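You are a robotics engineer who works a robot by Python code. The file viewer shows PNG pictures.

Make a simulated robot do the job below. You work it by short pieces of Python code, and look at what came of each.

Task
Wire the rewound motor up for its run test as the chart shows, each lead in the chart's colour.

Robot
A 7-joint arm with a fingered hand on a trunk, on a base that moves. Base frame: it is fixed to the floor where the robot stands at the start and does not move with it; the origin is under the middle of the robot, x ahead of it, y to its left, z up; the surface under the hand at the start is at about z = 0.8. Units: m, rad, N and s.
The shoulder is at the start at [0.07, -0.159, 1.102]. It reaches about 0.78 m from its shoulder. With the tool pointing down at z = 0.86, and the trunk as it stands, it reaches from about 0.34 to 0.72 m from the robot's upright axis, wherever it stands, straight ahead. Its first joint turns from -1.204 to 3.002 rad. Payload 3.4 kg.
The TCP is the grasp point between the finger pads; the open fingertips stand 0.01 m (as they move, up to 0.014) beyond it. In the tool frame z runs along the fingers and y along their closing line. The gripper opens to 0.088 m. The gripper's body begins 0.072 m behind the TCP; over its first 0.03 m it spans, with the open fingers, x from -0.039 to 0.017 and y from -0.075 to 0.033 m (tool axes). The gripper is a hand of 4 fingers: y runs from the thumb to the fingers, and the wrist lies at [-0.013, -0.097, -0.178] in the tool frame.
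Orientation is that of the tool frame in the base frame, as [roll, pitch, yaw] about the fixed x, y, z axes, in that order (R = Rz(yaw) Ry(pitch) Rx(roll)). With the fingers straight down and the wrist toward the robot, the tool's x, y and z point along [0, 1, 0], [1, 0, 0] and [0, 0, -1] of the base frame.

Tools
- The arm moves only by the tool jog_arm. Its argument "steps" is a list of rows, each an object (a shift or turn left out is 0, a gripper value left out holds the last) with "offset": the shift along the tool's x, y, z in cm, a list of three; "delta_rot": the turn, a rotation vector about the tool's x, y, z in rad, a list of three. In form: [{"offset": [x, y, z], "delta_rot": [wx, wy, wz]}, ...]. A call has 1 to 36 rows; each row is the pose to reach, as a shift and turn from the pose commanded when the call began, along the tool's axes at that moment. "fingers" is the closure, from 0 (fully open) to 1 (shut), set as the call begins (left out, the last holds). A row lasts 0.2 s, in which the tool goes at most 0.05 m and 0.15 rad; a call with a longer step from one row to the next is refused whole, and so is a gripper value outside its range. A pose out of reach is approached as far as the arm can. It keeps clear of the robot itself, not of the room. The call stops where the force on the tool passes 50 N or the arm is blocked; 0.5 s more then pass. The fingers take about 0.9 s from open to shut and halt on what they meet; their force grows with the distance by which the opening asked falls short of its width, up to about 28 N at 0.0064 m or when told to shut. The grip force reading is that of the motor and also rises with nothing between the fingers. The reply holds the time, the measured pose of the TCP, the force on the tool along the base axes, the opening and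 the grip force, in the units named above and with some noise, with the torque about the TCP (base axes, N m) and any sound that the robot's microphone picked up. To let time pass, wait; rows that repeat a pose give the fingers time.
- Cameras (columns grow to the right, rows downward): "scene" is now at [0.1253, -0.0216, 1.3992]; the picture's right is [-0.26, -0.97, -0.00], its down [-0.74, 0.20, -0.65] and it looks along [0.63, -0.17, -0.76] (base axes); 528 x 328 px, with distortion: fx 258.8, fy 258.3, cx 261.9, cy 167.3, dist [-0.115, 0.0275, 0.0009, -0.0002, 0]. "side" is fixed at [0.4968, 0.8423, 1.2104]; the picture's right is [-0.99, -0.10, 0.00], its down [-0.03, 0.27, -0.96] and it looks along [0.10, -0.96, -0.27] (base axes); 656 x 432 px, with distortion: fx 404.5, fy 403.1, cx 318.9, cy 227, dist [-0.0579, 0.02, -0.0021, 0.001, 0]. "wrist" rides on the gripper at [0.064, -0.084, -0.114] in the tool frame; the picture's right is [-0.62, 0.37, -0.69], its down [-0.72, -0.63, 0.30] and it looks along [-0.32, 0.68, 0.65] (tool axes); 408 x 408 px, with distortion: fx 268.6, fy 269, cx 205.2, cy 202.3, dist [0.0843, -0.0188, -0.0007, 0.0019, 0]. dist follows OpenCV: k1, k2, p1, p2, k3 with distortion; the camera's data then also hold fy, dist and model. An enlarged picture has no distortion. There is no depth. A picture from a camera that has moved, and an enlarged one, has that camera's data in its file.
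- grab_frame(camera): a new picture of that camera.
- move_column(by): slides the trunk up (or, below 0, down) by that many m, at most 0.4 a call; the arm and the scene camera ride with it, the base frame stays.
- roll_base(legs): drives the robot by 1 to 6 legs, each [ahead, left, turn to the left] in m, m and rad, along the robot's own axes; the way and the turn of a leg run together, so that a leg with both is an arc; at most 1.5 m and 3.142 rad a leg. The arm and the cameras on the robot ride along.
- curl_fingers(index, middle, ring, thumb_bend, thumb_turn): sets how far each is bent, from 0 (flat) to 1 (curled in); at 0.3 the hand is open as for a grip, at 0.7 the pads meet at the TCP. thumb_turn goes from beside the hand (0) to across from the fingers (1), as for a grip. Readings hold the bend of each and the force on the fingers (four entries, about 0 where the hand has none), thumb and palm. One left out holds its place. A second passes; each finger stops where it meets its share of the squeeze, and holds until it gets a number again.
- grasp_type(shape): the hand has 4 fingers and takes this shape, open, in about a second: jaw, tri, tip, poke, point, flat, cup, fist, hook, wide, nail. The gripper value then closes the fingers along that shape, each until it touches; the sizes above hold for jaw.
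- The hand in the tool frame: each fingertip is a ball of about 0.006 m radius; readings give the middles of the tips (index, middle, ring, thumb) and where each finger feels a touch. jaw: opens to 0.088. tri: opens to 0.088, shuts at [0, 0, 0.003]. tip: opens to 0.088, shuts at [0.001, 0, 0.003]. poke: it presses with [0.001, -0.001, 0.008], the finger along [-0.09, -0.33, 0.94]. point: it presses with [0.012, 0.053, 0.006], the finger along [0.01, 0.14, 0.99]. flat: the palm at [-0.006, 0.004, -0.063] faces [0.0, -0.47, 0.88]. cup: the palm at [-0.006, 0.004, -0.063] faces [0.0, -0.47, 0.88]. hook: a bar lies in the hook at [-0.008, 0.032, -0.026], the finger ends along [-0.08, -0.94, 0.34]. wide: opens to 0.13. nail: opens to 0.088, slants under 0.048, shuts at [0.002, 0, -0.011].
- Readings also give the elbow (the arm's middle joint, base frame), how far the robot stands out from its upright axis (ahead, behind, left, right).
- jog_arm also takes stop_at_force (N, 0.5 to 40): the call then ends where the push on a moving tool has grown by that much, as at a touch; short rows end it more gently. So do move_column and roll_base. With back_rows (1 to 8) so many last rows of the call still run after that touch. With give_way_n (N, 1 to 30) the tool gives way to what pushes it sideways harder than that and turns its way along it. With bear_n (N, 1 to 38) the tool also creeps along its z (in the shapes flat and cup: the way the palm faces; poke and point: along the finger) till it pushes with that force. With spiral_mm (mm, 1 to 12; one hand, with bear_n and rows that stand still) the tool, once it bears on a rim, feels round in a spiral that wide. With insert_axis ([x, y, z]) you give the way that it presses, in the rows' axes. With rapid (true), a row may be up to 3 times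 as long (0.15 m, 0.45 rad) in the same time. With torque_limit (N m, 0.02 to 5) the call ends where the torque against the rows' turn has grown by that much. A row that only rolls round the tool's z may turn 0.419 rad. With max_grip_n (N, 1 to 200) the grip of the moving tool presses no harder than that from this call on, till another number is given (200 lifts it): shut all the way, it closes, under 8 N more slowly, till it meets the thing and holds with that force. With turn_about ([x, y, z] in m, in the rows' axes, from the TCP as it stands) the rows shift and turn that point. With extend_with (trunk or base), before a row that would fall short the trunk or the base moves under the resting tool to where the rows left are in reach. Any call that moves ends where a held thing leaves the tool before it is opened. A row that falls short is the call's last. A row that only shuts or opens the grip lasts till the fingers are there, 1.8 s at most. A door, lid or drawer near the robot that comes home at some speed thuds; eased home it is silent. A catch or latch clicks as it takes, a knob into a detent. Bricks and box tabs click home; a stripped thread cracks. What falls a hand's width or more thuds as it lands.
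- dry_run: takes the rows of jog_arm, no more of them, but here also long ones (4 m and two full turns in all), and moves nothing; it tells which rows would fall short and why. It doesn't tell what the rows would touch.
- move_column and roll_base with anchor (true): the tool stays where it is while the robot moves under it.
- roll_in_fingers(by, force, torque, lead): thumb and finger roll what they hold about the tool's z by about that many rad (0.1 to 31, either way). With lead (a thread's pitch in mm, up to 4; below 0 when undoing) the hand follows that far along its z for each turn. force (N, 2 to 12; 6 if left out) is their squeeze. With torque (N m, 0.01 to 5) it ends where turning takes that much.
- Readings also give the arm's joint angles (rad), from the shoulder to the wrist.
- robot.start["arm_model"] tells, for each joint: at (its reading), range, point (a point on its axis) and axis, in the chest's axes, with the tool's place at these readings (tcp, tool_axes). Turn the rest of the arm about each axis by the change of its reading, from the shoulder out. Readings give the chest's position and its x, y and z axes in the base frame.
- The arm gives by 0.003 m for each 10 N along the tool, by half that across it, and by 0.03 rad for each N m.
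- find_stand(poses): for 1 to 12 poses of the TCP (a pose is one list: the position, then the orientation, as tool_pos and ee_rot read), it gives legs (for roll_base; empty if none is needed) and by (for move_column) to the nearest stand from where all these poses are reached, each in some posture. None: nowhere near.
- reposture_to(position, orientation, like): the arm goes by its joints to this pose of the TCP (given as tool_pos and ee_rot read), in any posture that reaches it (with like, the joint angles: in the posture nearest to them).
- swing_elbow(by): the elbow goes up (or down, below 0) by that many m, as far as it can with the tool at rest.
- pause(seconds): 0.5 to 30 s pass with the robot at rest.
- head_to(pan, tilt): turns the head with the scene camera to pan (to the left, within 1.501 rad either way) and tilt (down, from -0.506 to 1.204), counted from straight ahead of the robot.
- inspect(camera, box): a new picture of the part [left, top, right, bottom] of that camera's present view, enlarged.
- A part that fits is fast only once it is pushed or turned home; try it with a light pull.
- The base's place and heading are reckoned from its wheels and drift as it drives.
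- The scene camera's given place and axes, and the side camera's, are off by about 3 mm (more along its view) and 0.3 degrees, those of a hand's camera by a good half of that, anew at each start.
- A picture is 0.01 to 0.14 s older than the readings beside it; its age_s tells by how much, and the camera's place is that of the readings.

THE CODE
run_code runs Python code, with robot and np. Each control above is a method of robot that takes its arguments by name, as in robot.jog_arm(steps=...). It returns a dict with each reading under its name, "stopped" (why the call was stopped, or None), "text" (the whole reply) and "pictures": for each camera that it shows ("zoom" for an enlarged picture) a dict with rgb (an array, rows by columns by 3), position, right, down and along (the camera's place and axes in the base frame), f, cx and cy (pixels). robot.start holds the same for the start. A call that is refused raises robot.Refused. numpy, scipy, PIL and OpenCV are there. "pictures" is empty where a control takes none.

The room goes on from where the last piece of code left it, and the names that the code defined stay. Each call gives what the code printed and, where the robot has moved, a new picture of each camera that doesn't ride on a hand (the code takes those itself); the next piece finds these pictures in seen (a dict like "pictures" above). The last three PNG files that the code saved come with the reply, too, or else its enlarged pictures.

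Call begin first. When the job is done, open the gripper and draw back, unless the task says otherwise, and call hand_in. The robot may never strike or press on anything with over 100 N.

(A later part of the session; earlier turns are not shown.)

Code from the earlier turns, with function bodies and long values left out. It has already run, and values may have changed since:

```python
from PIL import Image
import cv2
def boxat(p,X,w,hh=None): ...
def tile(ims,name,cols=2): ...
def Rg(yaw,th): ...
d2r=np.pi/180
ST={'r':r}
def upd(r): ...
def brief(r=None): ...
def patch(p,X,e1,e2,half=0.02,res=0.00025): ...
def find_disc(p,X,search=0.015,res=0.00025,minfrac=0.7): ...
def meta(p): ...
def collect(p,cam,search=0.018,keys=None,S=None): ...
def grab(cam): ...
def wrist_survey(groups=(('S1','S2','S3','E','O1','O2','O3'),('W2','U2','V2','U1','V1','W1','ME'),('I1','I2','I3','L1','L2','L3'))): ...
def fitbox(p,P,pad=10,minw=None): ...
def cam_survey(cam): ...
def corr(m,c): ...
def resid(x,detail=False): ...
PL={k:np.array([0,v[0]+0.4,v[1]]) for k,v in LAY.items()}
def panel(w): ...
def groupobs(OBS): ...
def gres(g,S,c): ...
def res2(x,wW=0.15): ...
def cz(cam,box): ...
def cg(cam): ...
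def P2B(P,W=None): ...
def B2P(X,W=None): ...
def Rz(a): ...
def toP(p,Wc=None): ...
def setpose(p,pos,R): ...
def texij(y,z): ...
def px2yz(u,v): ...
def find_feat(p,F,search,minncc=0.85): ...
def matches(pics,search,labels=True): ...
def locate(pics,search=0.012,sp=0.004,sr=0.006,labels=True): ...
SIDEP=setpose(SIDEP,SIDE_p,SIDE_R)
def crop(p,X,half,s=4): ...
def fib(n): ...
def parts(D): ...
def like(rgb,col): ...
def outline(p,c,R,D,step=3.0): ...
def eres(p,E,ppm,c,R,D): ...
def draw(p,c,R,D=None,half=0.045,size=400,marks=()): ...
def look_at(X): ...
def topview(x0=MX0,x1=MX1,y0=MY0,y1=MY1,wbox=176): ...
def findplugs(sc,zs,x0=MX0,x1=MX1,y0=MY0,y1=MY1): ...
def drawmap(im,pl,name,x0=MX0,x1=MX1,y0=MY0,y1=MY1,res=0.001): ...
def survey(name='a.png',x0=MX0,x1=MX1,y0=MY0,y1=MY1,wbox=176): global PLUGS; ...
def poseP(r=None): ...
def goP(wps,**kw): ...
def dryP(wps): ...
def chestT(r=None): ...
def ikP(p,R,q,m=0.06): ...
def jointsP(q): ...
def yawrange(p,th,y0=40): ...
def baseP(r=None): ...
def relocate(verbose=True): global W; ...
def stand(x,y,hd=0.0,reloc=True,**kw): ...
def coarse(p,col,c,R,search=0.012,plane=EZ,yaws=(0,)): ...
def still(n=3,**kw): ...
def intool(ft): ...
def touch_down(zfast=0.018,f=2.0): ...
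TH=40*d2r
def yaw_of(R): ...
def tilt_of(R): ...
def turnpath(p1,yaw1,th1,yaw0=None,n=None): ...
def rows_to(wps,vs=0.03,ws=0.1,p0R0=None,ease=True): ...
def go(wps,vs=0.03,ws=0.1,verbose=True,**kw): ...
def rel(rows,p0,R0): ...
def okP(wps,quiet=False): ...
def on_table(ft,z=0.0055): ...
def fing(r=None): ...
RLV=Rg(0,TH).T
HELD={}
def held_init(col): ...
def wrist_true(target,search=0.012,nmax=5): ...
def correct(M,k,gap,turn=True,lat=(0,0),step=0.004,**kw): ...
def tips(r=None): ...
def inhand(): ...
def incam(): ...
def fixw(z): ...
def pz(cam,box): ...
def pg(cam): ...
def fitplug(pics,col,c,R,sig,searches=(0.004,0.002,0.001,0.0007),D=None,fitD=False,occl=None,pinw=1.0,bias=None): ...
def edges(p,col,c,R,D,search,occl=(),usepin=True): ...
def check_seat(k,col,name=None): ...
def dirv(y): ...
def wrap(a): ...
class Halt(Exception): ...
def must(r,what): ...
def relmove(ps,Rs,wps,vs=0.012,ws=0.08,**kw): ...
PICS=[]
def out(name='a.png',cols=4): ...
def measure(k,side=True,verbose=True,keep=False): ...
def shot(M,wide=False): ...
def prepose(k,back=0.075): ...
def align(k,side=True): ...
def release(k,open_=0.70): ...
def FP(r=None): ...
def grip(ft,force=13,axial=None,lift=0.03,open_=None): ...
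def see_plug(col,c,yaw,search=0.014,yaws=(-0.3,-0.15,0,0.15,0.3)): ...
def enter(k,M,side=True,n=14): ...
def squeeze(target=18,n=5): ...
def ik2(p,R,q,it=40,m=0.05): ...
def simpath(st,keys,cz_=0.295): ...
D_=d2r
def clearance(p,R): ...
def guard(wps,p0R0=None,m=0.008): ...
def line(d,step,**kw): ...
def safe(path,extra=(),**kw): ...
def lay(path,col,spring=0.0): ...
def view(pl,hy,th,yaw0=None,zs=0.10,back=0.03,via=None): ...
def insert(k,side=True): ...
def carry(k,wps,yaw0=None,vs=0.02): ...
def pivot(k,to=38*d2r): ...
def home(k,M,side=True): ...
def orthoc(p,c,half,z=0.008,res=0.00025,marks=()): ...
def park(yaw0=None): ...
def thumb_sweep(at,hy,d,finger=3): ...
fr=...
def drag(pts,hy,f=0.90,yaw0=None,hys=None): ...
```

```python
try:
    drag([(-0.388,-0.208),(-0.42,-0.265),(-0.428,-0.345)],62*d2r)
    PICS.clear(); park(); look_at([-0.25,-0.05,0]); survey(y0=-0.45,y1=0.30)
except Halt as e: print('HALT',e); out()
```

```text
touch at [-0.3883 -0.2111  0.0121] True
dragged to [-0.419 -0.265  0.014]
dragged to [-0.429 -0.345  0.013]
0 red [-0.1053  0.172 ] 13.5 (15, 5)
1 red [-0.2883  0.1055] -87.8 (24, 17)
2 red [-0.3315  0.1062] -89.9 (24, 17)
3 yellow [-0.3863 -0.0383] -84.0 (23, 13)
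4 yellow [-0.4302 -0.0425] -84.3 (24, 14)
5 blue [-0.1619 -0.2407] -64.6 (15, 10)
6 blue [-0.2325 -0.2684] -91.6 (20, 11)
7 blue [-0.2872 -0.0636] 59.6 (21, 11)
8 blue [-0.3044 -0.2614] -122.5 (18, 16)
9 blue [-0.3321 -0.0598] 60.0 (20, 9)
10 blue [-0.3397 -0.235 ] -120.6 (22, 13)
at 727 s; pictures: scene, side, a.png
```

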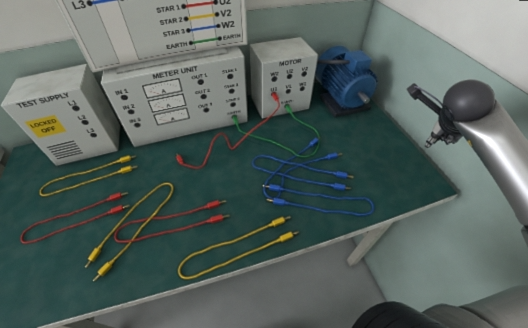

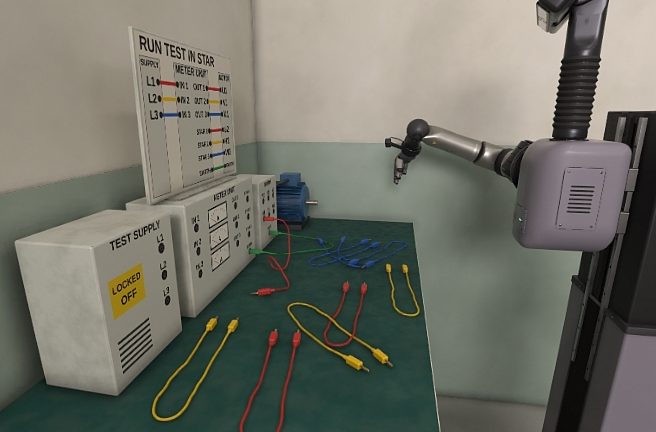

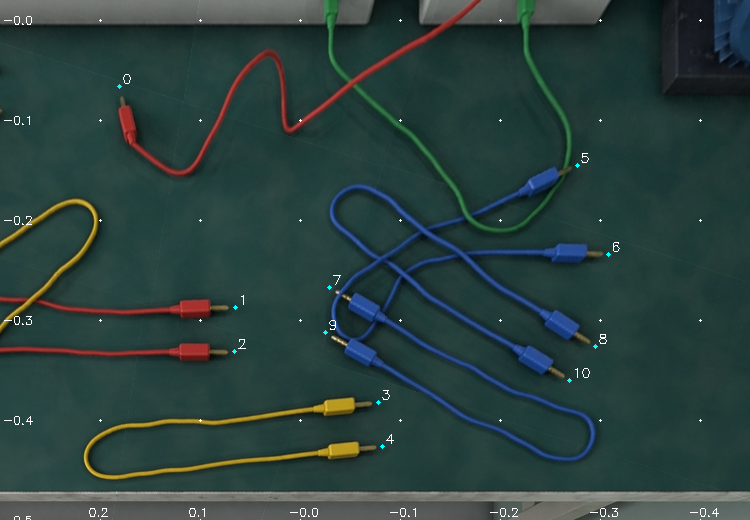

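```python
try:
    pl=PLUGS[7]; ft=view(pl,pl['yaw'],0); 
    grip(ft,force=10,lift=0.007)
    line(-0.025*dirv(ft['yaw'])+[0,0,0.006],0.004); line([0,0,0.05],0.01)
    path=[([-0.33,-0.20,0.08],Rg(30*d2r,0)),([-0.30,-0.36,0.07],Rg(-10*d2r,0)),([-0.27,-0.40,0.04],Rg(-15*d2r,0))]
    b1a=lay(path,'blue'); PICS.clear(); park(); look_at([-0.25,-0.1,0]); survey(y0=-0.55,y1=0.30)
except Halt as e: print('HALT',e); out()
```

```text
seen: [-0.2876 -0.0665  0.0069] d [-0.3 -2.9  0.9] yaw 58.8 roll,pitch [1.1 1.1] [(70, 27)] [0.039] score 0.93
down: 5.5 mm over the plug axis, F [-0.8 -0.4  3.7] [[0.0025, 0.0194, 0.0095], None, None, [0.003, -0.0198, 0.0107]]
shut F [-0.2 -0.   1.8] [[0.0016, 0.0076, 0.004], None, None, [0.0007, -0.0056, 0.0016]]
open 0.011 ff [7.9, 0.0, 0.1, 0.0, 7.8, 0.0] tips [0.0013, 0.0101, 0.0025] [-0.0003, -0.0095, 0.002] touch [[0.0012, 0.0057, 0.0031], None, None, [0.0006, -0.0061, 0.0024]] F [0.2, -0.37, -0.25]
touch at [-0.2714 -0.3994  0.0117] True
0 red [-0.1052  0.1722] 13.2 (15, 5)
1 red [-0.2884  0.1053] -87.7 (23, 16)
2 red [-0.3314  0.1061] -90.0 (25, 17)
3 yellow [-0.3861 -0.0385] -84.1 (23, 16)
4 yellow [-0.4299 -0.0428] -84.3 (25, 15)
5 blue [-0.1617 -0.2408] -64.4 (16, 8)
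6 blue [-0.2316 -0.2691] -95.1 (18, 11)
7 blue [-0.2659 -0.4018] -21.8 (14, 6)
8 blue [-0.3041 -0.261 ] -122.1 (17, 14)
9 blue [-0.3334 -0.062 ] 60.7 (21, 13)
10 blue [-0.3395 -0.2349] -120.7 (19, 11)
at 768 s; pictures: scene, side, a.png
```

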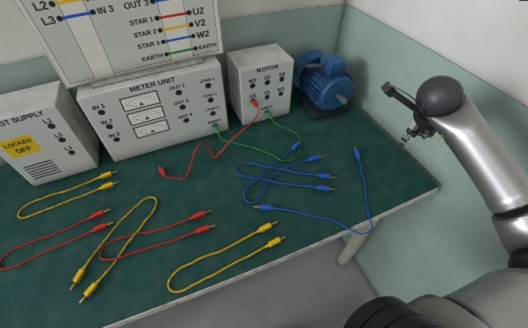

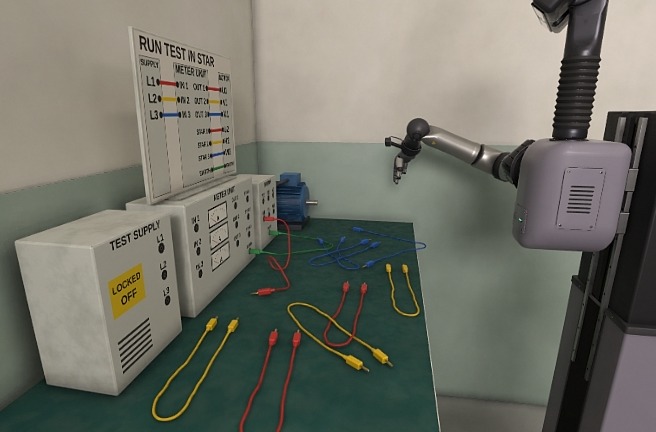

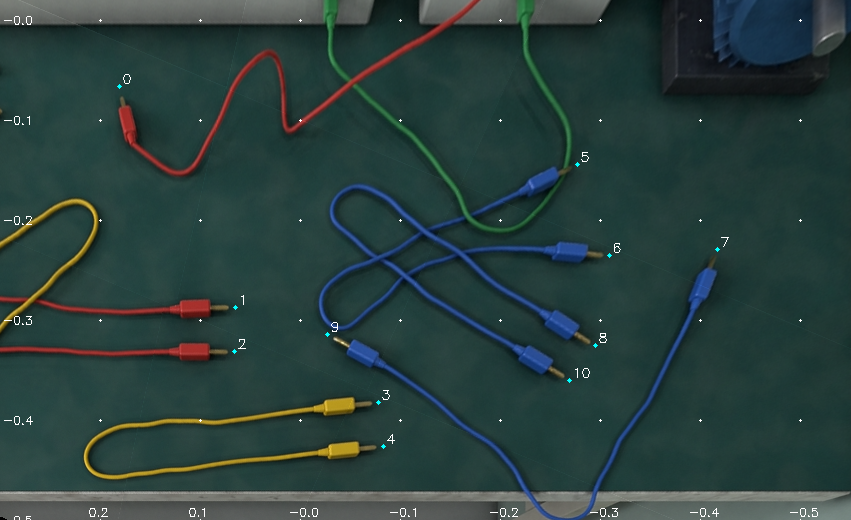

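```python
try:
    drag([(-0.276,-0.047),(-0.245,0.02),(-0.215,0.10),(-0.21,0.17)],75*d2r,f=0.93)
    PICS.clear(); park(); look_at([-0.25,-0.1,0]); survey(y0=-0.50,y1=0.30)
except Halt as e: print('HALT',e); out()
```

```text
touch at [-0.2766 -0.0473  0.0126] True
dragged to [-0.246  0.016  0.012]
stop [-0.9, -2.7, 3.3]
dragged to [-0.215  0.1    0.014]
dragged to [-0.21   0.167  0.015]
0 red [-0.105   0.1723] 13.4 (15, 4)
1 red [-0.2884  0.1055] -87.6 (26, 16)
2 red [-0.3315  0.1063] -90.1 (25, 14)
3 yellow [-0.3862 -0.0383] -84.0 (23, 15)
4 yellow [-0.43   -0.0424] -84.2 (27, 14)
5 blue [-0.1998 -0.0802] -88.8 (17, 13)
6 blue [-0.2656 -0.4018] -22.2 (16, 6)
7 blue [-0.3041 -0.2432] -96.6 (18, 12)
8 blue [-0.3334 -0.0618] 61.0 (20, 16)
9 blue [-0.3359 -0.2283] -114.1 (20, 14)
at 804 s; pictures: scene, side, a.png
```

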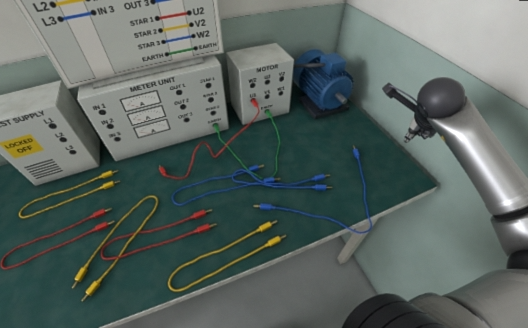

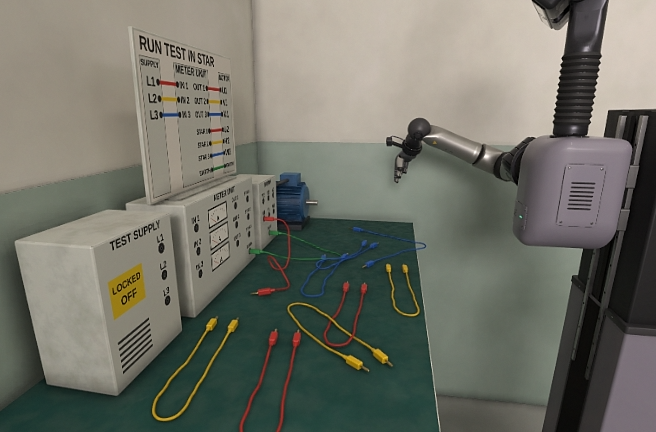

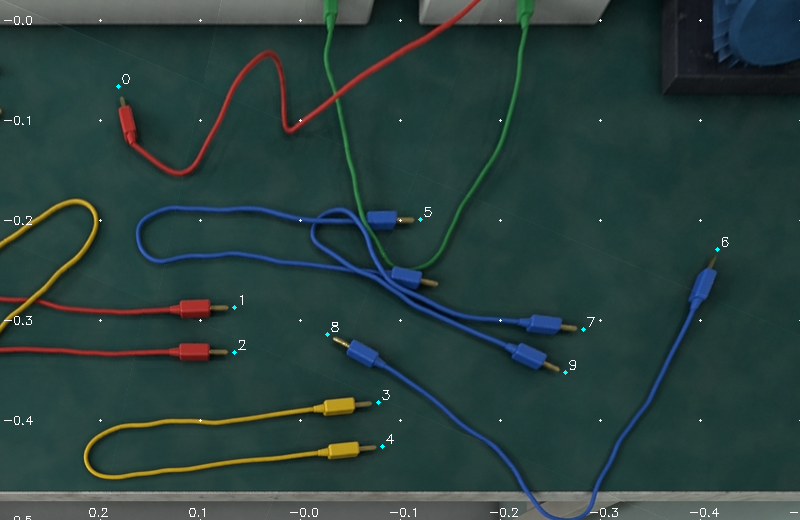

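```python
def closeup(X,name='a.png',half=160):
    sc=pg('scene'); X=np.array(X,float)
    tile([crop(pz('scene',boxat(sc,X,88)),X,half,2)['rgb'],crop(pz('side',boxat(SIDEP,X,110)),X,half,2)['rgb']],name,2)
closeup([-0.225,-0.07,0.008])
```

```text
at 804 s; pictures: a.png
```

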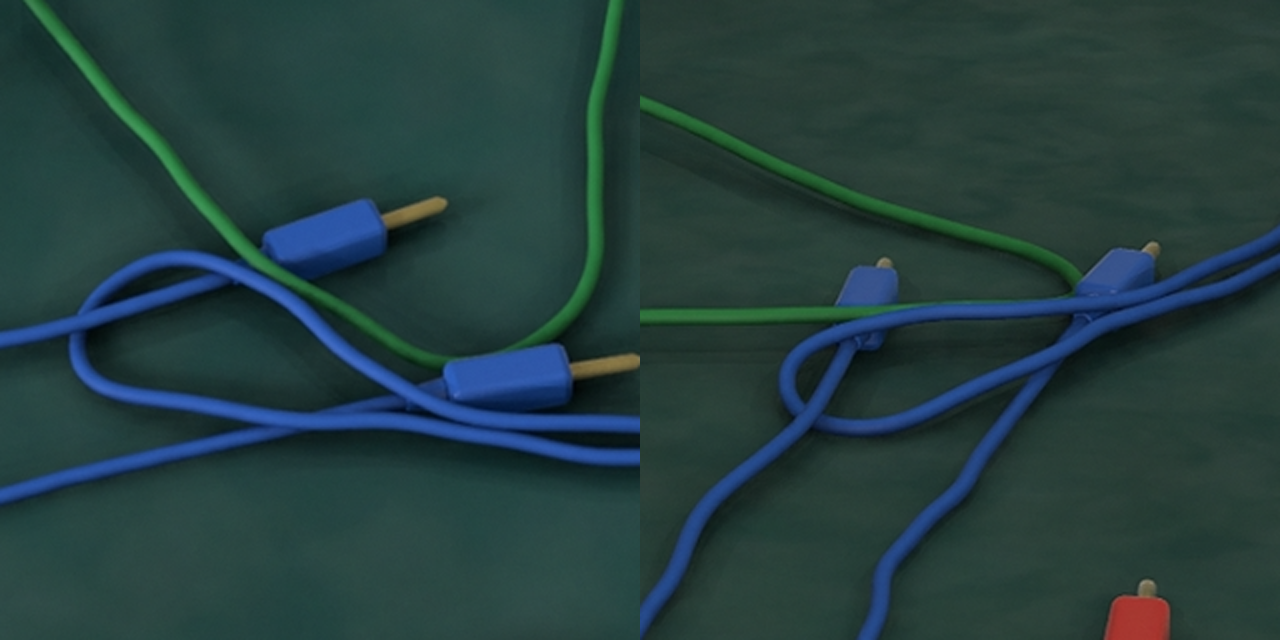

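```python
def beststand(keys,xs=(-0.78,-0.72,-0.66,-0.62),ys=None,top=4):
    res=[]
    for x in xs:
        for y in ys:
            s=simpath((x,y),keys)
            if s: res.append((float(s[0]),float(s[1]),x,round(float(y),2),min(q[3] for q in s[2]),s[2]))
    res.sort(key=lambda r:-(min(r[0],0.4)+0.3*min(r[4],1.3)-0.5*max(0,r[1]-0.25)))
    for r in res[:top]: print(r)
    if not res: print('none')
beststand([([-0.304,-0.243,0.012],-97*D_,TH),([-0.02,0.06,0.09],0,TH)],ys=(0.05,0.13,0.21))
beststand([([-0.336,-0.228,0.012],-114*D_,TH),([-0.02,-0.26,0.10],0,TH)],ys=(0.05,0.13,0.21))
```

```text
(0.36, 0.15, -0.66, 0.13, 1.3, [[2.0, 0.6, 0.3, 1.6, 2.0, 1.5, 0.9], [1.9, 0.1, 0.8, 1.3, 1.3, 1.4, -0.0]])
(0.35, 0.14, -0.66, 0.21, 1.5, [[2.0, 0.7, 0.2, 1.5, 1.9, 1.5, 0.7], [2.0, 0.3, 0.7, 1.5, 1.2, 1.2, -0.0]])
(0.33, 0.16, -0.62, 0.13, 1.5, [[2.1, 0.7, 0.2, 1.8, 2.0, 1.5, 1.0], [2.0, 0.1, 0.7, 1.5, 1.3, 1.4, 0.1]])
(0.38, 0.18, -0.72, 0.21, 1.1, [[1.8, 0.6, 0.3, 1.1, 2.0, 1.6, 0.5], [1.8, 0.2, 0.7, 1.1, 1.3, 1.2, -0.3]])
(0.36, 0.17, -0.66, 0.05, 1.5, [[1.9, 0.7, 0.5, 1.7, 2.2, 1.6, 1.2], [2.1, 0.6, 0.5, 1.5, 1.0, 1.0, -0.2]])
(0.36, 0.15, -0.66, 0.13, 1.4, [[2.0, 0.7, 0.3, 1.6, 2.1, 1.6, 1.0], [2.1, 0.8, 0.5, 1.4, 1.0, 0.9, -0.3]])
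(0.35, 0.17, -0.62, 0.05, 1.7, [[2.0, 0.7, 0.5, 1.9, 2.2, 1.5, 1.3], [2.2, 0.7, 0.5, 1.7, 1.0, 1.1, -0.1]])
(0.33, 0.16, -0.62, 0.13, 1.6, [[2.1, 0.8, 0.3, 1.8, 2.1, 1.5, 1.1], [2.2, 0.9, 0.4, 1.6, 0.9, 1.0, -0.3]])
at 804 s; pictures: none, as the robot has not moved
```

```python
def grip(ft,force=15,axial=None,lift=0.03,open_=None,lat=0.0,hmax=0.0105):
    if not ft['ok']: raise Halt('plug not seen well')
    th=ft['th']; Rt=Rg(ft['hy'],th); ps,Rs=poseP(); c=ft['c'].copy(); c[2]=0.5*(c[2]+0.006)
    if axial is None: axial=-0.0075 if th>0.3 else 0.0
    t=c+dirv(ft['yaw'])*axial+Rt[:,1]*(0.001-lat)
    kw={} if open_ is None else dict(fingers=open_)
    z1=max(ps[2]-0.004,c[2]+0.028); guard([(np.r_[t[:2],z1],Rt),(np.r_[t[:2],0.012],Rt)])
    must(relmove(ps,Rs,[(np.r_[t[:2],z1],Rt)],**kw),'over the plug')
    r=line([0,0,-(z1-(c[2]+0.014))],0.004,stop_at_force=3.5)
    if r['stopped']: raise Halt('touched early at %s, %s'%(poseP()[0],r.get('touch')))
    r=line([0,0,-0.014],0.0007,stop_at_force=2.0); hgt=poseP()[0][2]-c[2]
    if hgt>hmax: raise Halt('touched high %.4f %s'%(hgt,r.get('touch')))
    r=still(3,fingers=0.76)
    for i in range(4):
        if FP()[2]>2.0: break
        r=line([0,0,-0.001],0.001,hold=3)
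    tc=r.get('touch') or [None]*4
    print('down: %.1f mm over the plug axis, Fz %.1f'%((poseP()[0][2]-c[2])*1e3,FP()[2]),'touch',[t is not None for t in tc])
    r=still(6,fingers=1.0,max_grip_n=8)
    line([0,0,0.005],0.002)
    if force>10: squeeze(force)
    elif force>8: still(3,fingers=1.0,max_grip_n=force)
    if lift>0.006: r=line([0,0,lift-0.005],0.005,hold=2,stop_at_force=6)
    r=ST['r']; fing(); must(r,'lift')
    if not 0.003<r['opening']<0.012 or r['finger forces'][0]<5: raise Halt('bad grip')
    held_init(ft['col']); lv=Rg(0,th).T; HELD['c']=lv@np.array([0.006,0.0005,-0.0045]); HELD['R']=lv.copy(); HELD['rev']=abs(wrap(ft['hy']-ft['yaw']))>1.5
def heldpics():
    w=pg('wrist'); p,R=poseP(); PICS.append(cv2.resize(pz('wrist',boxat(w,p+R@RLV@[0.008,0,0],130))['rgb'],(330,330),interpolation=cv2.INTER_AREA))
PP_=[dict(d) for d in PLUGS]
try:
    stand(-0.66,0.13)
    pl=PP_[7]; ft=view(pl,pl['yaw'],TH); brief()
    grip(ft,open_=0.74,lat=0.0015); heldpics()
except Halt as e: print('HALT',e)
out()
```

```text
relocate: n 44 med 0.04 dW [0.4 0.5 0.1 0.8]
base [-0.6589  0.1299  0.0019]
DRY: would fall short: row 2, 3, 4, 5 (row 2: joint 6 at its end (1 is at the shoulder); short by 0.053 m and 0.524 rad; another posture of the arm reaches the last pose; with extend_with the robot looks for a place from which the rows are in reach)
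HALT not in reach
at 807 s; pictures: scene, side, 1185_zoom.png, 1186_zoom.png, 1187_zoom.png
```

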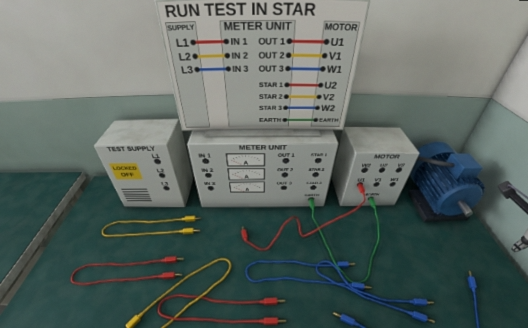

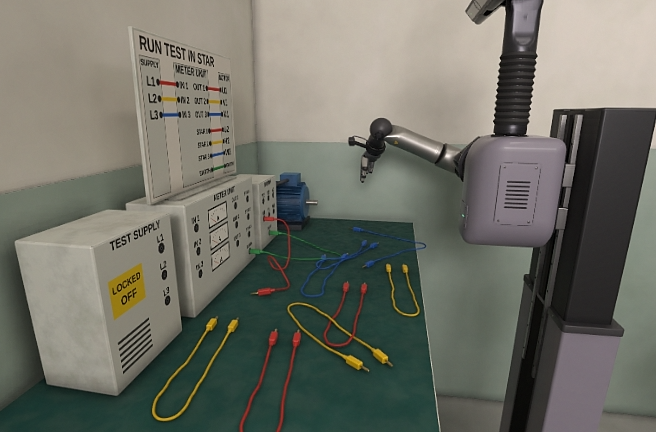

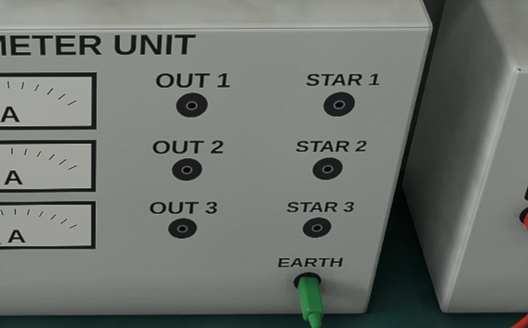

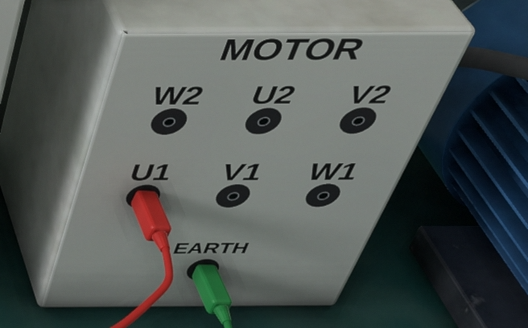

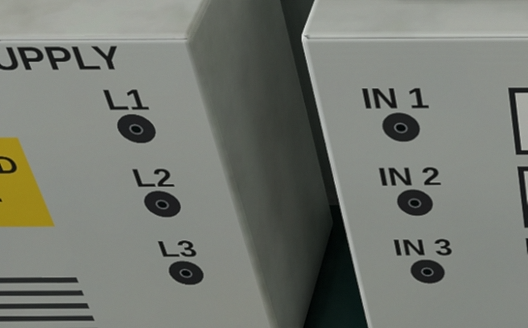

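```python
def out(name='a.png',cols=4):
    if PICS: tile(PICS,name,min(cols,len(PICS)))
    else: Image.new('RGB',(8,8)).save(name)
    PICS.clear()
def tryp(path,extra):
    try: guard(list(path)+list(extra))
    except Halt as e: print(e); return False
    return okP(list(path)+list(extra),quiet=True)
def view(pl,hy,th,yaw0=None,zs=0.09,back=0.03,via=None):
    c=np.r_[pl['c'][:2],0.006]; Rt=Rg(hy,th); pv=c+[0,0,0.038]-dirv(hy)*back; extra=[(c+[0,0,0.006],Rt)]
    if via is not None:
        safe(turnpath(via,hy,th,yaw0=yaw0),fingers=0.66); yaw0=hy
    mk=lambda z,y0: turnpath(np.r_[pv[:2],z],hy,th,yaw0=y0)+[(pv,Rt)]
    path=mk(zs,yaw0)
    if not tryp(path,extra):
        y1=float(np.clip(hy,-15*d2r,40*d2r))
        safe(turnpath(np.r_[c[:2],zs],y1,th,yaw0=yaw0),fingers=0.66); path=mk(min(zs,0.07),y1)
        for by in (0.1,0.1,-0.15):
            if tryp(path,extra): break
            upd(robot.swing_elbow(by=by)); print('elbow',ST['r']['elbow'])
    safe(path,extra,fingers=0.66); upd(robot.pause(seconds=0.5))
    if pl.get('rough'): ft=see_plug(pl['col'],c,pl['yaw'],search=0.022,yaws=np.arange(-1.0,1.01,0.2))
    else: ft=see_plug(pl['col'],c,pl['yaw'])
    hy2=hy+wrap(ft['yaw']-pl['yaw'])
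    if abs(hy2-hy)>0.15 or np.linalg.norm((ft['c']-c)[:2])>0.010:
        c=np.r_[ft['c'][:2],0.006]; y1=ft['yaw']
        safe((c+[0,0,0.038]-dirv(hy2)*back,Rg(hy2,th)),[(c+[0,0,0.006],Rg(hy2,th))],vs=0.015); upd(robot.pause(seconds=0.5))
        ft=see_plug(pl['col'],c,y1); hy2+=wrap(ft['yaw']-y1)
    PICS.append(ft['im']); ft['hy']=hy2; ft['th']=th
    return ft
try:
    pl=PP_[7]; ft=view(pl,pl['yaw'],TH); brief()
    grip(ft,open_=0.74,lat=0.0015); heldpics()
except Halt as e: print('HALT',e)
out()
```

```text
DRY: would fall short: row 1 (row 1: joint 4 at its end (1 is at the shoulder); short by 0.02 m and 0.07 rad; the last pose is in reach with the trunk moved by 0.05 m; with extend_with the robot looks for a place from which the rows are in reach)
HALT not in reach
at 807 s; pictures: scene, side, a.png
```

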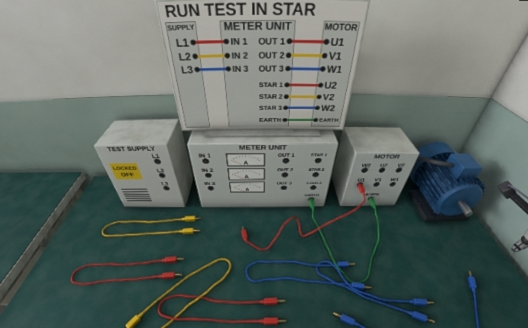

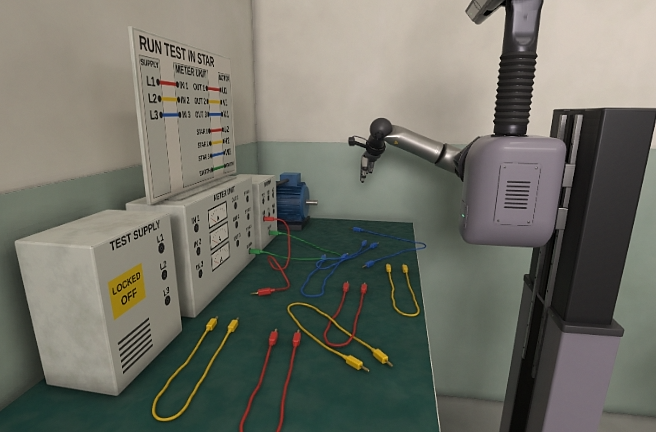

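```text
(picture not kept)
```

```python
def shoulder():
    b=baseP(); return np.r_[b[:2],0]+Rz(b[2])@[0.07,-0.159,0]
def tp(p0,y0,t0,p1,y1,t1):
    n=max(1,int(np.ceil(abs(y1-y0)/0.7))); return [(np.array(p0)+(np.array(p1)-p0)*s,Rg(y0+(y1-y0)*s,t0+(t1-t0)*s)) for s in np.arange(1,n+1)/n]
def cur(yaw0=None):
    p,R=poseP(); y=yaw_of(R)
    if yaw0 is not None: y+=2*np.pi*round((yaw0-y)/(2*np.pi))
    return p,y,tilt_of(R)
def reach(p1,hy,th,tail=(),extra=(),yaw0=None,zmin=0.08,**kw):
    p1=np.array(p1,float); tail=list(tail)
    for rnd in range(3):
        p0,y0,t0=cur(yaw0); path=tp(p0,y0,t0,p1,hy,th)+tail
        if tryp(path,extra): return safe(path,extra,**kw)
        sh=shoulder(); d=p1-sh; az=np.arctan2(d[1],d[0]); cands=[]
        for rad in (0.46,0.52,0.40):
            for daz in (0,-0.25,0.25):
                for yv in (az+0.3,0.5*(az+0.3+hy)):
                    pv=sh+rad*dirv(az+daz); pv[2]=max(zmin,min(p1[2],0.1))
                    if pv[0]<-0.16: cands.append((pv,yv))
        for pv,yv in cands:
            path=tp(p0,y0,t0,pv,yv,th)+tp(pv,yv,th,p1,hy,th)+tail
            if tryp(path,extra): print('via',np.round(pv,2),round(yv/d2r)); return safe(path,extra,**kw)
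        for pv,yv in cands:
            path=tp(p0,y0,t0,pv,yv,th)
            if tryp(path,()): safe(path,**kw); yaw0=yv; break
        upd(robot.swing_elbow(by=0.1)); print('elbow up',ST['r']['elbow'],ST['r']['joint angles'])
    raise Halt('no way found')
def tryp(path,extra):
    try: guard(list(path)+list(extra))
    except Halt as e: return False
    return okP(list(path)+list(extra),quiet=True)
def view(pl,hy,th,yaw0=None,zs=0.085,back=0.03):
    c=np.r_[pl['c'][:2],0.006]; Rt=Rg(hy,th); pv=c+[0,0,0.038]-dirv(hy)*back; extra=[(c+[0,0,0.006],Rt)]
    reach(np.r_[pv[:2],zs],hy,th,[(pv,Rt)],extra,yaw0=yaw0,fingers=0.66); upd(robot.pause(seconds=0.5))
    if pl.get('rough'): ft=see_plug(pl['col'],c,pl['yaw'],search=0.022,yaws=np.arange(-1.0,1.01,0.2))
    else: ft=see_plug(pl['col'],c,pl['yaw'])
    hy2=hy+wrap(ft['yaw']-pl['yaw'])
    if abs(hy2-hy)>0.15 or np.linalg.norm((ft['c']-c)[:2])>0.010:
        c=np.r_[ft['c'][:2],0.006]; y1=ft['yaw']
        safe((c+[0,0,0.038]-dirv(hy2)*back,Rg(hy2,th)),[(c+[0,0,0.006],Rg(hy2,th))],vs=0.015); upd(robot.pause(seconds=0.5))
        ft=see_plug(pl['col'],c,y1); hy2+=wrap(ft['yaw']-y1)
    PICS.append(ft['im']); ft['hy']=hy2; ft['th']=th
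    return ft
try:
    pl=PP_[7]; ft=view(pl,pl['yaw'],TH); brief()
    grip(ft,open_=0.74,lat=0.0015); heldpics()
except Halt as e: print('HALT',e)
out()
```

```text
via [-0.2  -0.28  0.08] -15
seen: [-0.3041 -0.2406  0.0063] d [0.  2.6 0.3] yaw -96.9 roll,pitch [ 0.5 -0.5] [(66, 43)] [0.046] score 0.88
t 813.0 p [0.481, -0.3748, 0.8429] rpy [-3.136, -0.701, -1.773] F [0.4, 0.2, -0.3] open 0.0307 q [2.03, 0.709, 0.457, 1.682, 1.96, 1.693, 0.967] elb [0.4022, -0.3536, 1.1711] chest [0.1526, -0.0017, 1.0963] stop None
down: 6.7 mm over the plug axis, Fz 2.9 touch [True, False, False, False]
 squeeze 7.9 7.8
open 0.007 ff [7.5, 0.1, 0.0, 0.0, 7.6, 0.1] tips [0.0008, 0.0079, 0.0028] [0.0005, -0.0123, 0.0027] touch [[0.0016, 0.0044, 0.002], None, None, [0.0012, -0.007, 0.0035]] F [0.02, 0.39, 0.43]
at 830 s; pictures: scene, side, a.png
```

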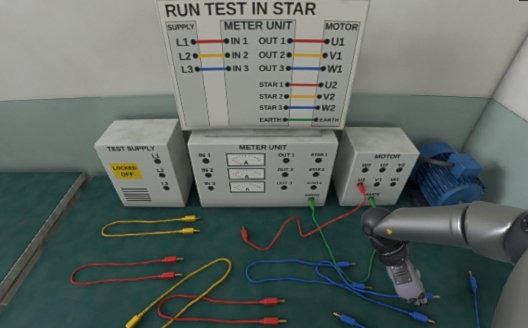

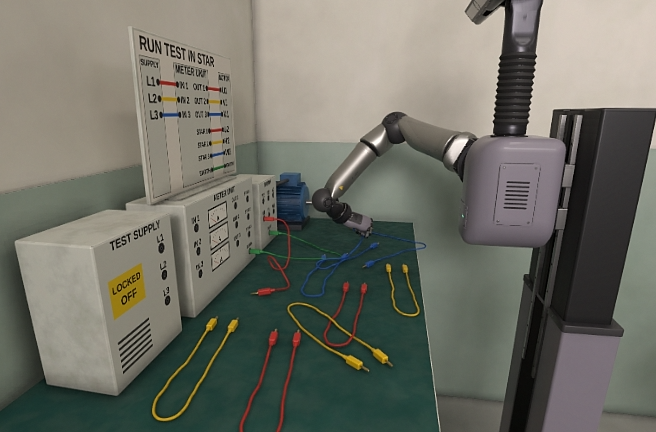

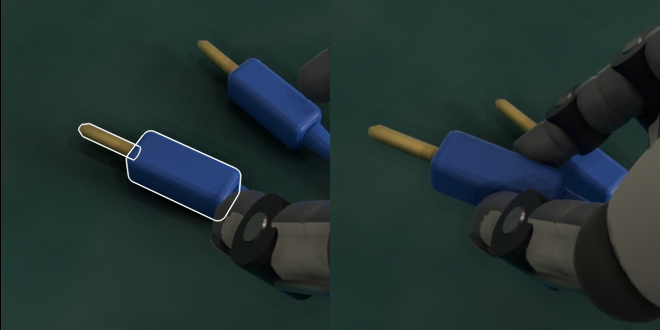

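```python
line([0,0,-0.018],0.005)
for kw in [dict(max_grip_n=16),dict(fingers=1.0,max_grip_n=22),dict(fingers=0.99),dict(fingers=1.0),dict(fingers=1.0,max_grip_n=200),dict(max_grip_n=16)]:
    r=still(5,**kw); print(kw,r['gripper_force'],r['finger forces'],r['opening'],r['bend'],[l for l in r['text'].split('\n') if ':' not in l or 'squeez' in l])
heldpics(); out()
```

```text
{'max_grip_n': 16} 6.6 [7.6, 0.1, 0.0, 0.0, 7.7, 0.0] 0.007 [0.68, 1.0, 1.0, 0.66, 1.0] []
{'fingers': 1.0, 'max_grip_n': 22} 9.9 [9.2, 0.0, 0.0, 0.1, 9.0, 0.0] 0.006 [0.66, 1.0, 1.0, 0.66, 1.0] []
{'fingers': 0.99} 10.0 [9.7, 0.0, 0.1, 0.1, 9.7, 0.0] 0.006 [0.66, 1.0, 1.0, 0.66, 1.0] []
{'fingers': 1.0} 9.3 [9.7, 0.0, 0.0, 0.1, 9.8, 0.0] 0.006 [0.66, 1.0, 1.0, 0.66, 1.0] []
{'fingers': 1.0, 'max_grip_n': 200} 12.4 [12.8, 0.0, 0.0, 0.0, 12.8, 0.0] 0.0056 [0.67, 1.0, 1.0, 0.66, 1.0] []
{'max_grip_n': 16} 7.2 [7.4, 0.2, 0.0, 0.0, 7.3, 0.1] 0.005 [0.66, 1.0, 1.0, 0.66, 1.0] []
at 838 s; pictures: scene, side, a.png
```

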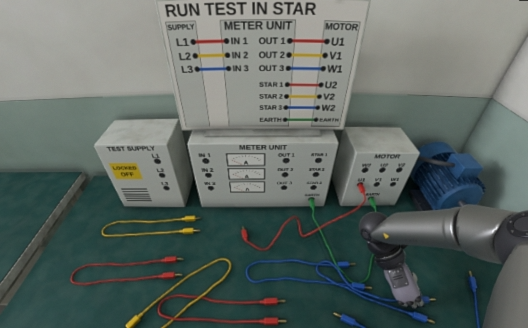

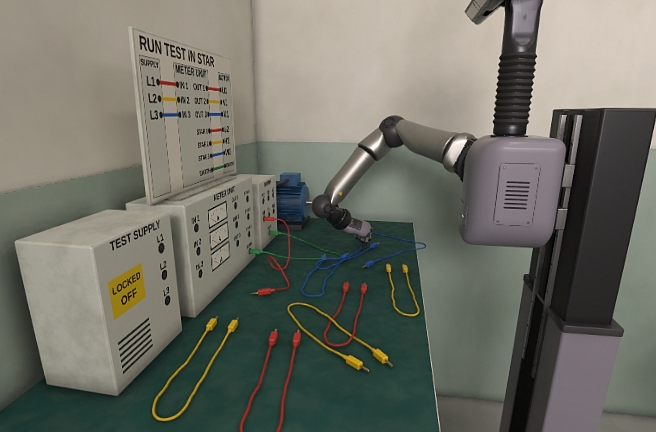

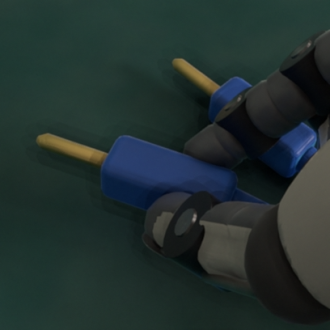

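```python
def squeeze(target=18,n=3):
    lim=target+0.5
    for i in range(n):
        r=still(4,fingers=1.0,max_grip_n=lim); f=0.5*(r['finger forces'][0]+r['finger forces'][4])
        if f>=target-2.0 or lim>=200: break
        lim=lim*target/max(f,1); lim=200 if lim>26 else lim
    print(' squeeze %.1f (limit %.0f)'%(f,lim))
def carry(k,wps,yaw0=None,vs=0.02):
    p0,y0,t0=cur(yaw0); th=t0 if t0>0.5 else TH; tail=[(np.array(p,float),Rg(0,th)) for p in wps[1:]]+[(prepose(k),Rg(0,th))]
    reach(wps[0],0,th,tail,[(PL[k]+[-0.018,0,0.006],Rg(0,th))],yaw0=yaw0,zmin=wps[0][2],vs=vs,stop_at_force=6)
    r=ST['r']; print('carried: q',r['joint angles'],'open',r['opening'],'ff',r['finger forces'][0],'F',np.round(FP(),1))
try:
    squeeze(14); line([0,0,0.07],0.008)
    carry('O3',[[-0.16,-0.20,0.14],[-0.12,-0.05,0.15],[-0.11,0.06,0.13]])
    insert('O3')
except Halt as e: print('HALT',e); shot(ST['M'],True)
out()
```

```text
squeeze 12.3 (limit 200)
carried: q [2.042, 0.063, 0.696, 1.592, 1.34, 1.358, 0.157] open 0.0053 ff 12.6 F [ 0.4 -0.5  0.6]
 tip [-29.4   1.    9.1] yaw -2.3 pit 5.9 | loc 14 0.03 | fit [(40, 57), (26, 24)] | hand [ 9.4  0.4 -2.5] [ 4 -6 -2] F [-0.1 -0.2 -0.5]
 tip [-11.8  -0.4  -1.6] yaw 0.7 pit 0.0 | loc 12 0.04 | fit [(40, 57), (27, 24)] | hand [ 9.2  0.6 -2.6] [ 3 -6 -1] F [-0.1  0.4 -0.5]
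 tip [-4.9  3.3 -0.9] yaw 5.8 pit -0.3 | loc 17 0.03 | fit [(40, 56), (29, 25)] | hand [ 8.6  0.7 -3.4] [ 2 -6  4] F [ 0.1  0.4 -0.2]
 tip [-0.5 -0.1  0.9] yaw 4.6 pit 0.1 | loc 17 0.03 | fit [(40, 49), (29, 23)] | hand [ 8.9  0.7 -3.1] [ 2 -6  3] F [-0.2  0.  -0.4]
 tip [-2.3 -1.5  0.2] yaw 4.5 pit -0.1 | loc 17 0.03 | fit [(40, 56), (28, 25)] | hand [ 8.9  0.7 -3. ] [ 2 -6  3] F [-0.1  0.3  0.2]
 tip [-1.4 -0.6  0.5] yaw 4.5 pit 0.0 | loc 17 0.03 | fit [(40, 58), (29, 25)] | hand [ 8.9  0.7 -3.1] [ 2 -6  3] F [ 0.4 -0.  -0.2]
 tip [ 0.6 -4.1  1.8] yaw -2.5 pit 2.5 | loc 17 0.03 | fit [(8, 0), (17, 15)] | hand [ 8.1  0.5 -2.6] [ 3 -8 -4] F [-1.2  0.2  0.4]
HALT poor measure
at 874 s; pictures: scene, side, a.png
```

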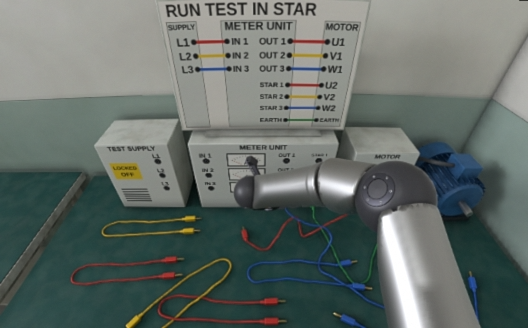

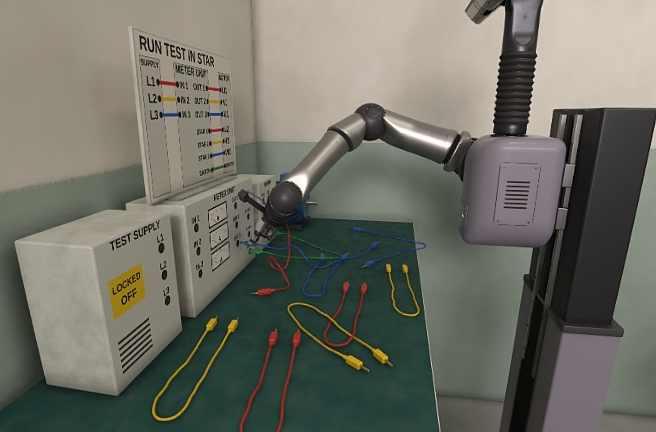

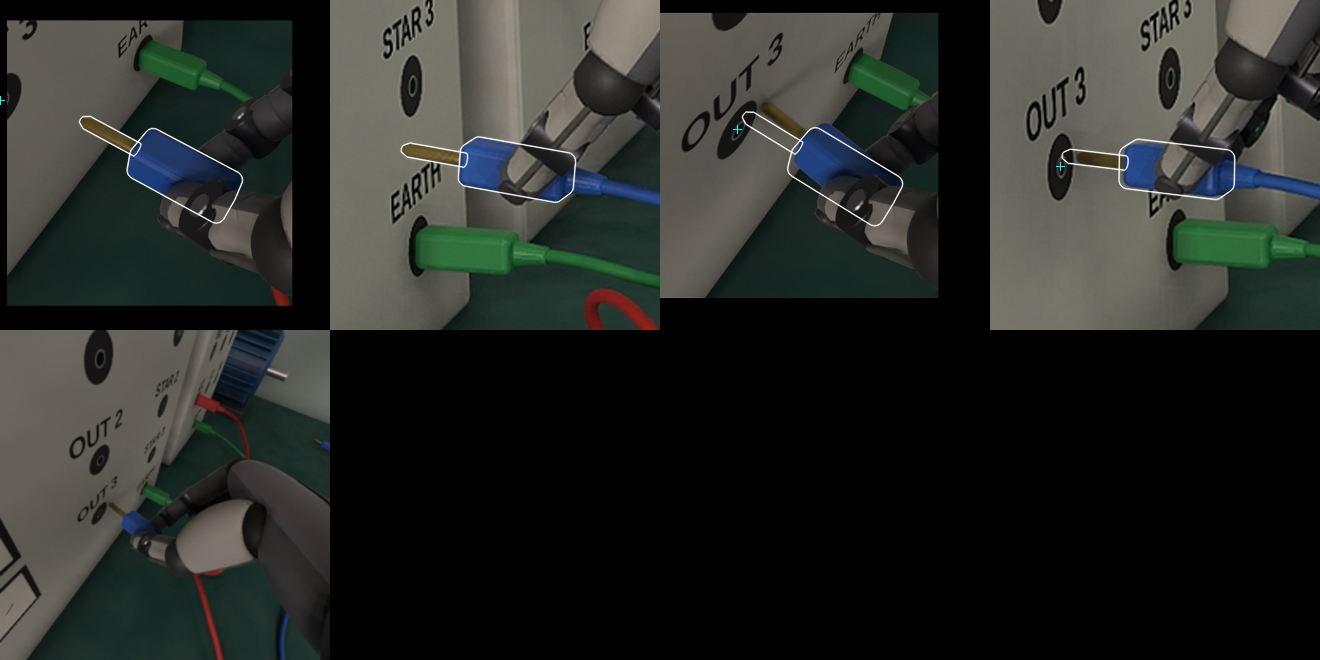

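```python
_measure0=measure
def measure(k,side=True,verbose=True,keep=False):
    keepc,keepR,fresh=HELD['c'].copy(),HELD['R'].copy(),HELD['fresh']
    M=_measure0(k,side,verbose,keep=False); n=M['ft']['n'][0]
    if not fresh and (n[0]<22 or (M['e'][0]<0.001 and n[1]<30)):
        HELD.update(c=keepc,R=keepR,fresh=True); M=_measure0(k,side,verbose,keep=False)
    if keep: shot(M)
    return M
def enter(k,M,side=True,n=16):
    for i in range(n):
        e=M['e']
        if M['nloc']<3 or M['L']['rms']>0.25 or M['ft']['n'][0][1]<18: raise Halt('poor measure')
        if M['ang']>0.3: raise Halt('plug askew')
        if e[0]>0.0008 and M['lat']<0.0011: return M
        if e[0]>-0.0009 and M['lat']>0.002: line([-0.003,0,0],0.001)
        elif M['ang']>5*d2r and e[0]<-0.0009: correct(M,k,0.003,turn=True,step=0.002)
        else:
            if M['lat']<0.0008 and e[0]>-0.003: gx,g=0.0015+max(0,e[0]+0.0005),0.55
            else: gx,g=(-0.0015 if e[0]<-0.0009 else -0.002),(0.6 if M['lat']<0.002 else 0.8)
            line([gx-e[0],-g*e[1],-g*e[2]],0.0007)
        M=measure(k,side)
    raise Halt('does not enter')
def finish(k,M,side=True):
    M=enter(k,M,side); M=home(k,M,side); release(k); line([-0.05,0,0.05],0.015)
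    PICS.append(check_seat(k,HELD['col'])[35:365,35:365]); print('DONE',k)
def insert(k,side=True): finish(k,align(k,side),side)
try:
    line([-0.006,0,0],0.002); fing(); HELD['fresh']=True
    M=measure('O3',keep=True); finish('O3',M)
except Halt as e: print('HALT',e); shot(ST['M'],True)
out()
```

```text
open 0.0036 ff [12.4, 0.0, 0.0, 0.1, 12.3, 0.0] tips [0.0014, 0.0067, 0.0031] [-0.0012, -0.0109, 0.0033] touch [[-0.0002, 0.0035, 0.0038], None, None, [-0.0003, -0.0077, 0.003]] F [-0.2, 0.3, 0.0]
 tip [-7.9  1.7 -4.1] yaw 7.3 pit -3.2 | loc 17 0.03 | fit [(37, 54), (27, 25)] | hand [ 6.4  0.5 -5.5] [-1 -3  6] F [-0.1 -0.1  0. ]
 tip [-1.  -2.8  1.2] yaw -4.1 pit 0.8 | loc 17 0.03 | fit [(39, 51), (25, 21)] | hand [ 7.   0.1 -4.5] [ 0 -4  1] F [ 0.4  0.4 -0. ]
 tip [-2.5 -0.9  0.1] yaw -4.3 pit 0.9 | loc 17 0.03 | fit [(38, 56), (25, 22)] | hand [ 7.1  0.1 -4.4] [ 1 -4  1] F [ 0.2  0.1 -0.2]
 tip [-2.8  0.9 -0.3] yaw -2.6 pit 0.7 | loc 13 0.04 | fit [(37, 57), (23, 24)] | hand [ 6.8  0.3 -4.8] [ 1 -3  3] F [ 0.2  0.1 -0.2]
 tip [-1.   0.7 -0.1] yaw -2.4 pit 0.8 | loc 16 0.03 | fit [(38, 54), (24, 22)] | hand [ 6.8  0.2 -4.9] [ 2 -4  3] F [ 0.6 -0.3  0.5]
 tip [1.7 0.4 0.2] yaw -2.8 pit -0.3 | loc 16 0.03 | fit [(37, 41), (25, 17)] | hand [ 6.7  0.2 -5. ] [ 2 -2  3] F [ 0.1 -0.1  0.1]
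 squeeze 19.5 (limit 18)
 tip [ 6.  -0.1 -0. ] yaw -2.3 pit 1.2 | loc 16 0.03 | fit [(37, 29), (24, 12)] | hand [ 6.2  0.  -4.6] [ 2 -4  3] F [-3.5 -0.  -0.2]
 tip [17.8 -0.2 -0. ] yaw -2.0 pit -0.9 | loc 13 0.03 | fit [(35, 0), (24, 0)] | hand [ 5.2 -0.5 -5.1] [ 1 -2  3] F [-10.   -2.3  -1.5]
 heard ['snap']
O3 seat: gap 0.1 mm dz 0.2 [(50, 0)]
DONE O3
at 900 s; pictures: scene, side, a.png
```

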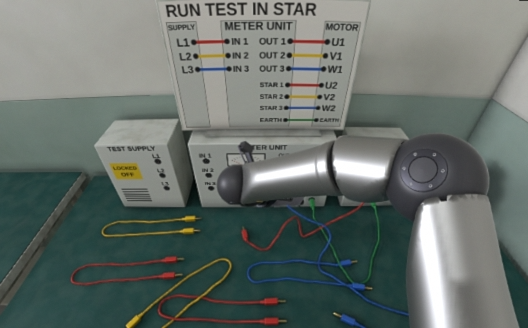

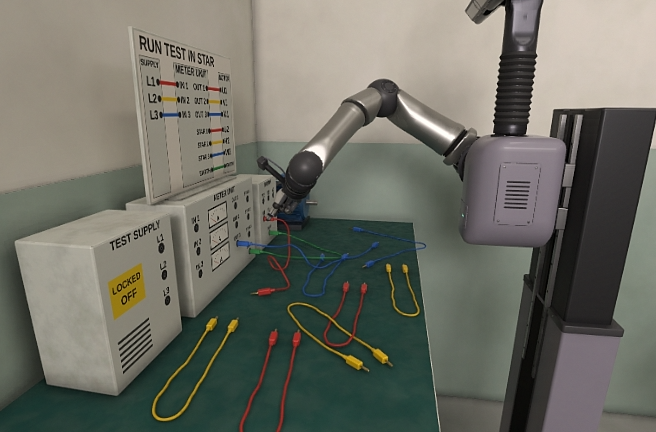

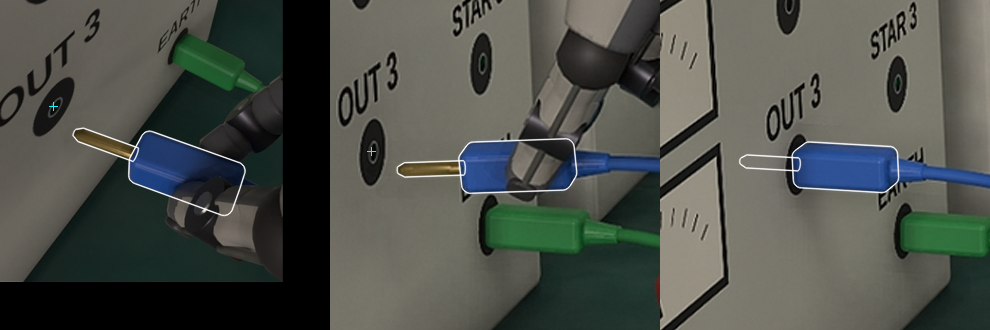

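```python
def park(yaw0=None):
    b=baseP(); p,R=poseP()
    if p[0]>-0.2: safe((np.array([-0.2,p[1],max(p[2]+0.03,0.16)]),R))
    elif p[2]<0.12: safe((np.array([p[0],p[1],0.13]),R))
    tgt=np.array([min(b[0]+0.42,-0.23),max(b[1]-0.55,-0.40),0.17])
    reach(tgt,5*d2r,25*d2r,yaw0=yaw0,zmin=0.13,vs=0.04,ws=0.12)
try:
    park(); look_at([-0.25,-0.05,0]); survey(y0=-0.45,y1=0.30); closeup([-0.225,-0.06,0.008],'b.png',130)
except Halt as e: print('HALT',e)
```

```text
0 red [-0.1049  0.1722] 13.2 (18, 7)
1 red [-0.2884  0.1056] -87.6 (23, 15)
2 red [-0.3315  0.106 ] -90.0 (27, 17)
3 yellow [-0.3862 -0.0381] -84.5 (26, 14)
4 yellow [-0.4299 -0.0419] -85.0 (12, 15)
5 blue [-0.1962 -0.0872] -80.2 (21, 15)
6 blue [-0.2592 -0.1042] -100.5 (15, 13)
7 blue [-0.2667 -0.4016] -22.0 (17, 9)
8 blue [-0.3336 -0.062 ] 61.0 (25, 13)
9 blue [-0.3402 -0.2342] -108.6 (20, 11)
at 906 s; pictures: scene, side, a.png, b.png
```

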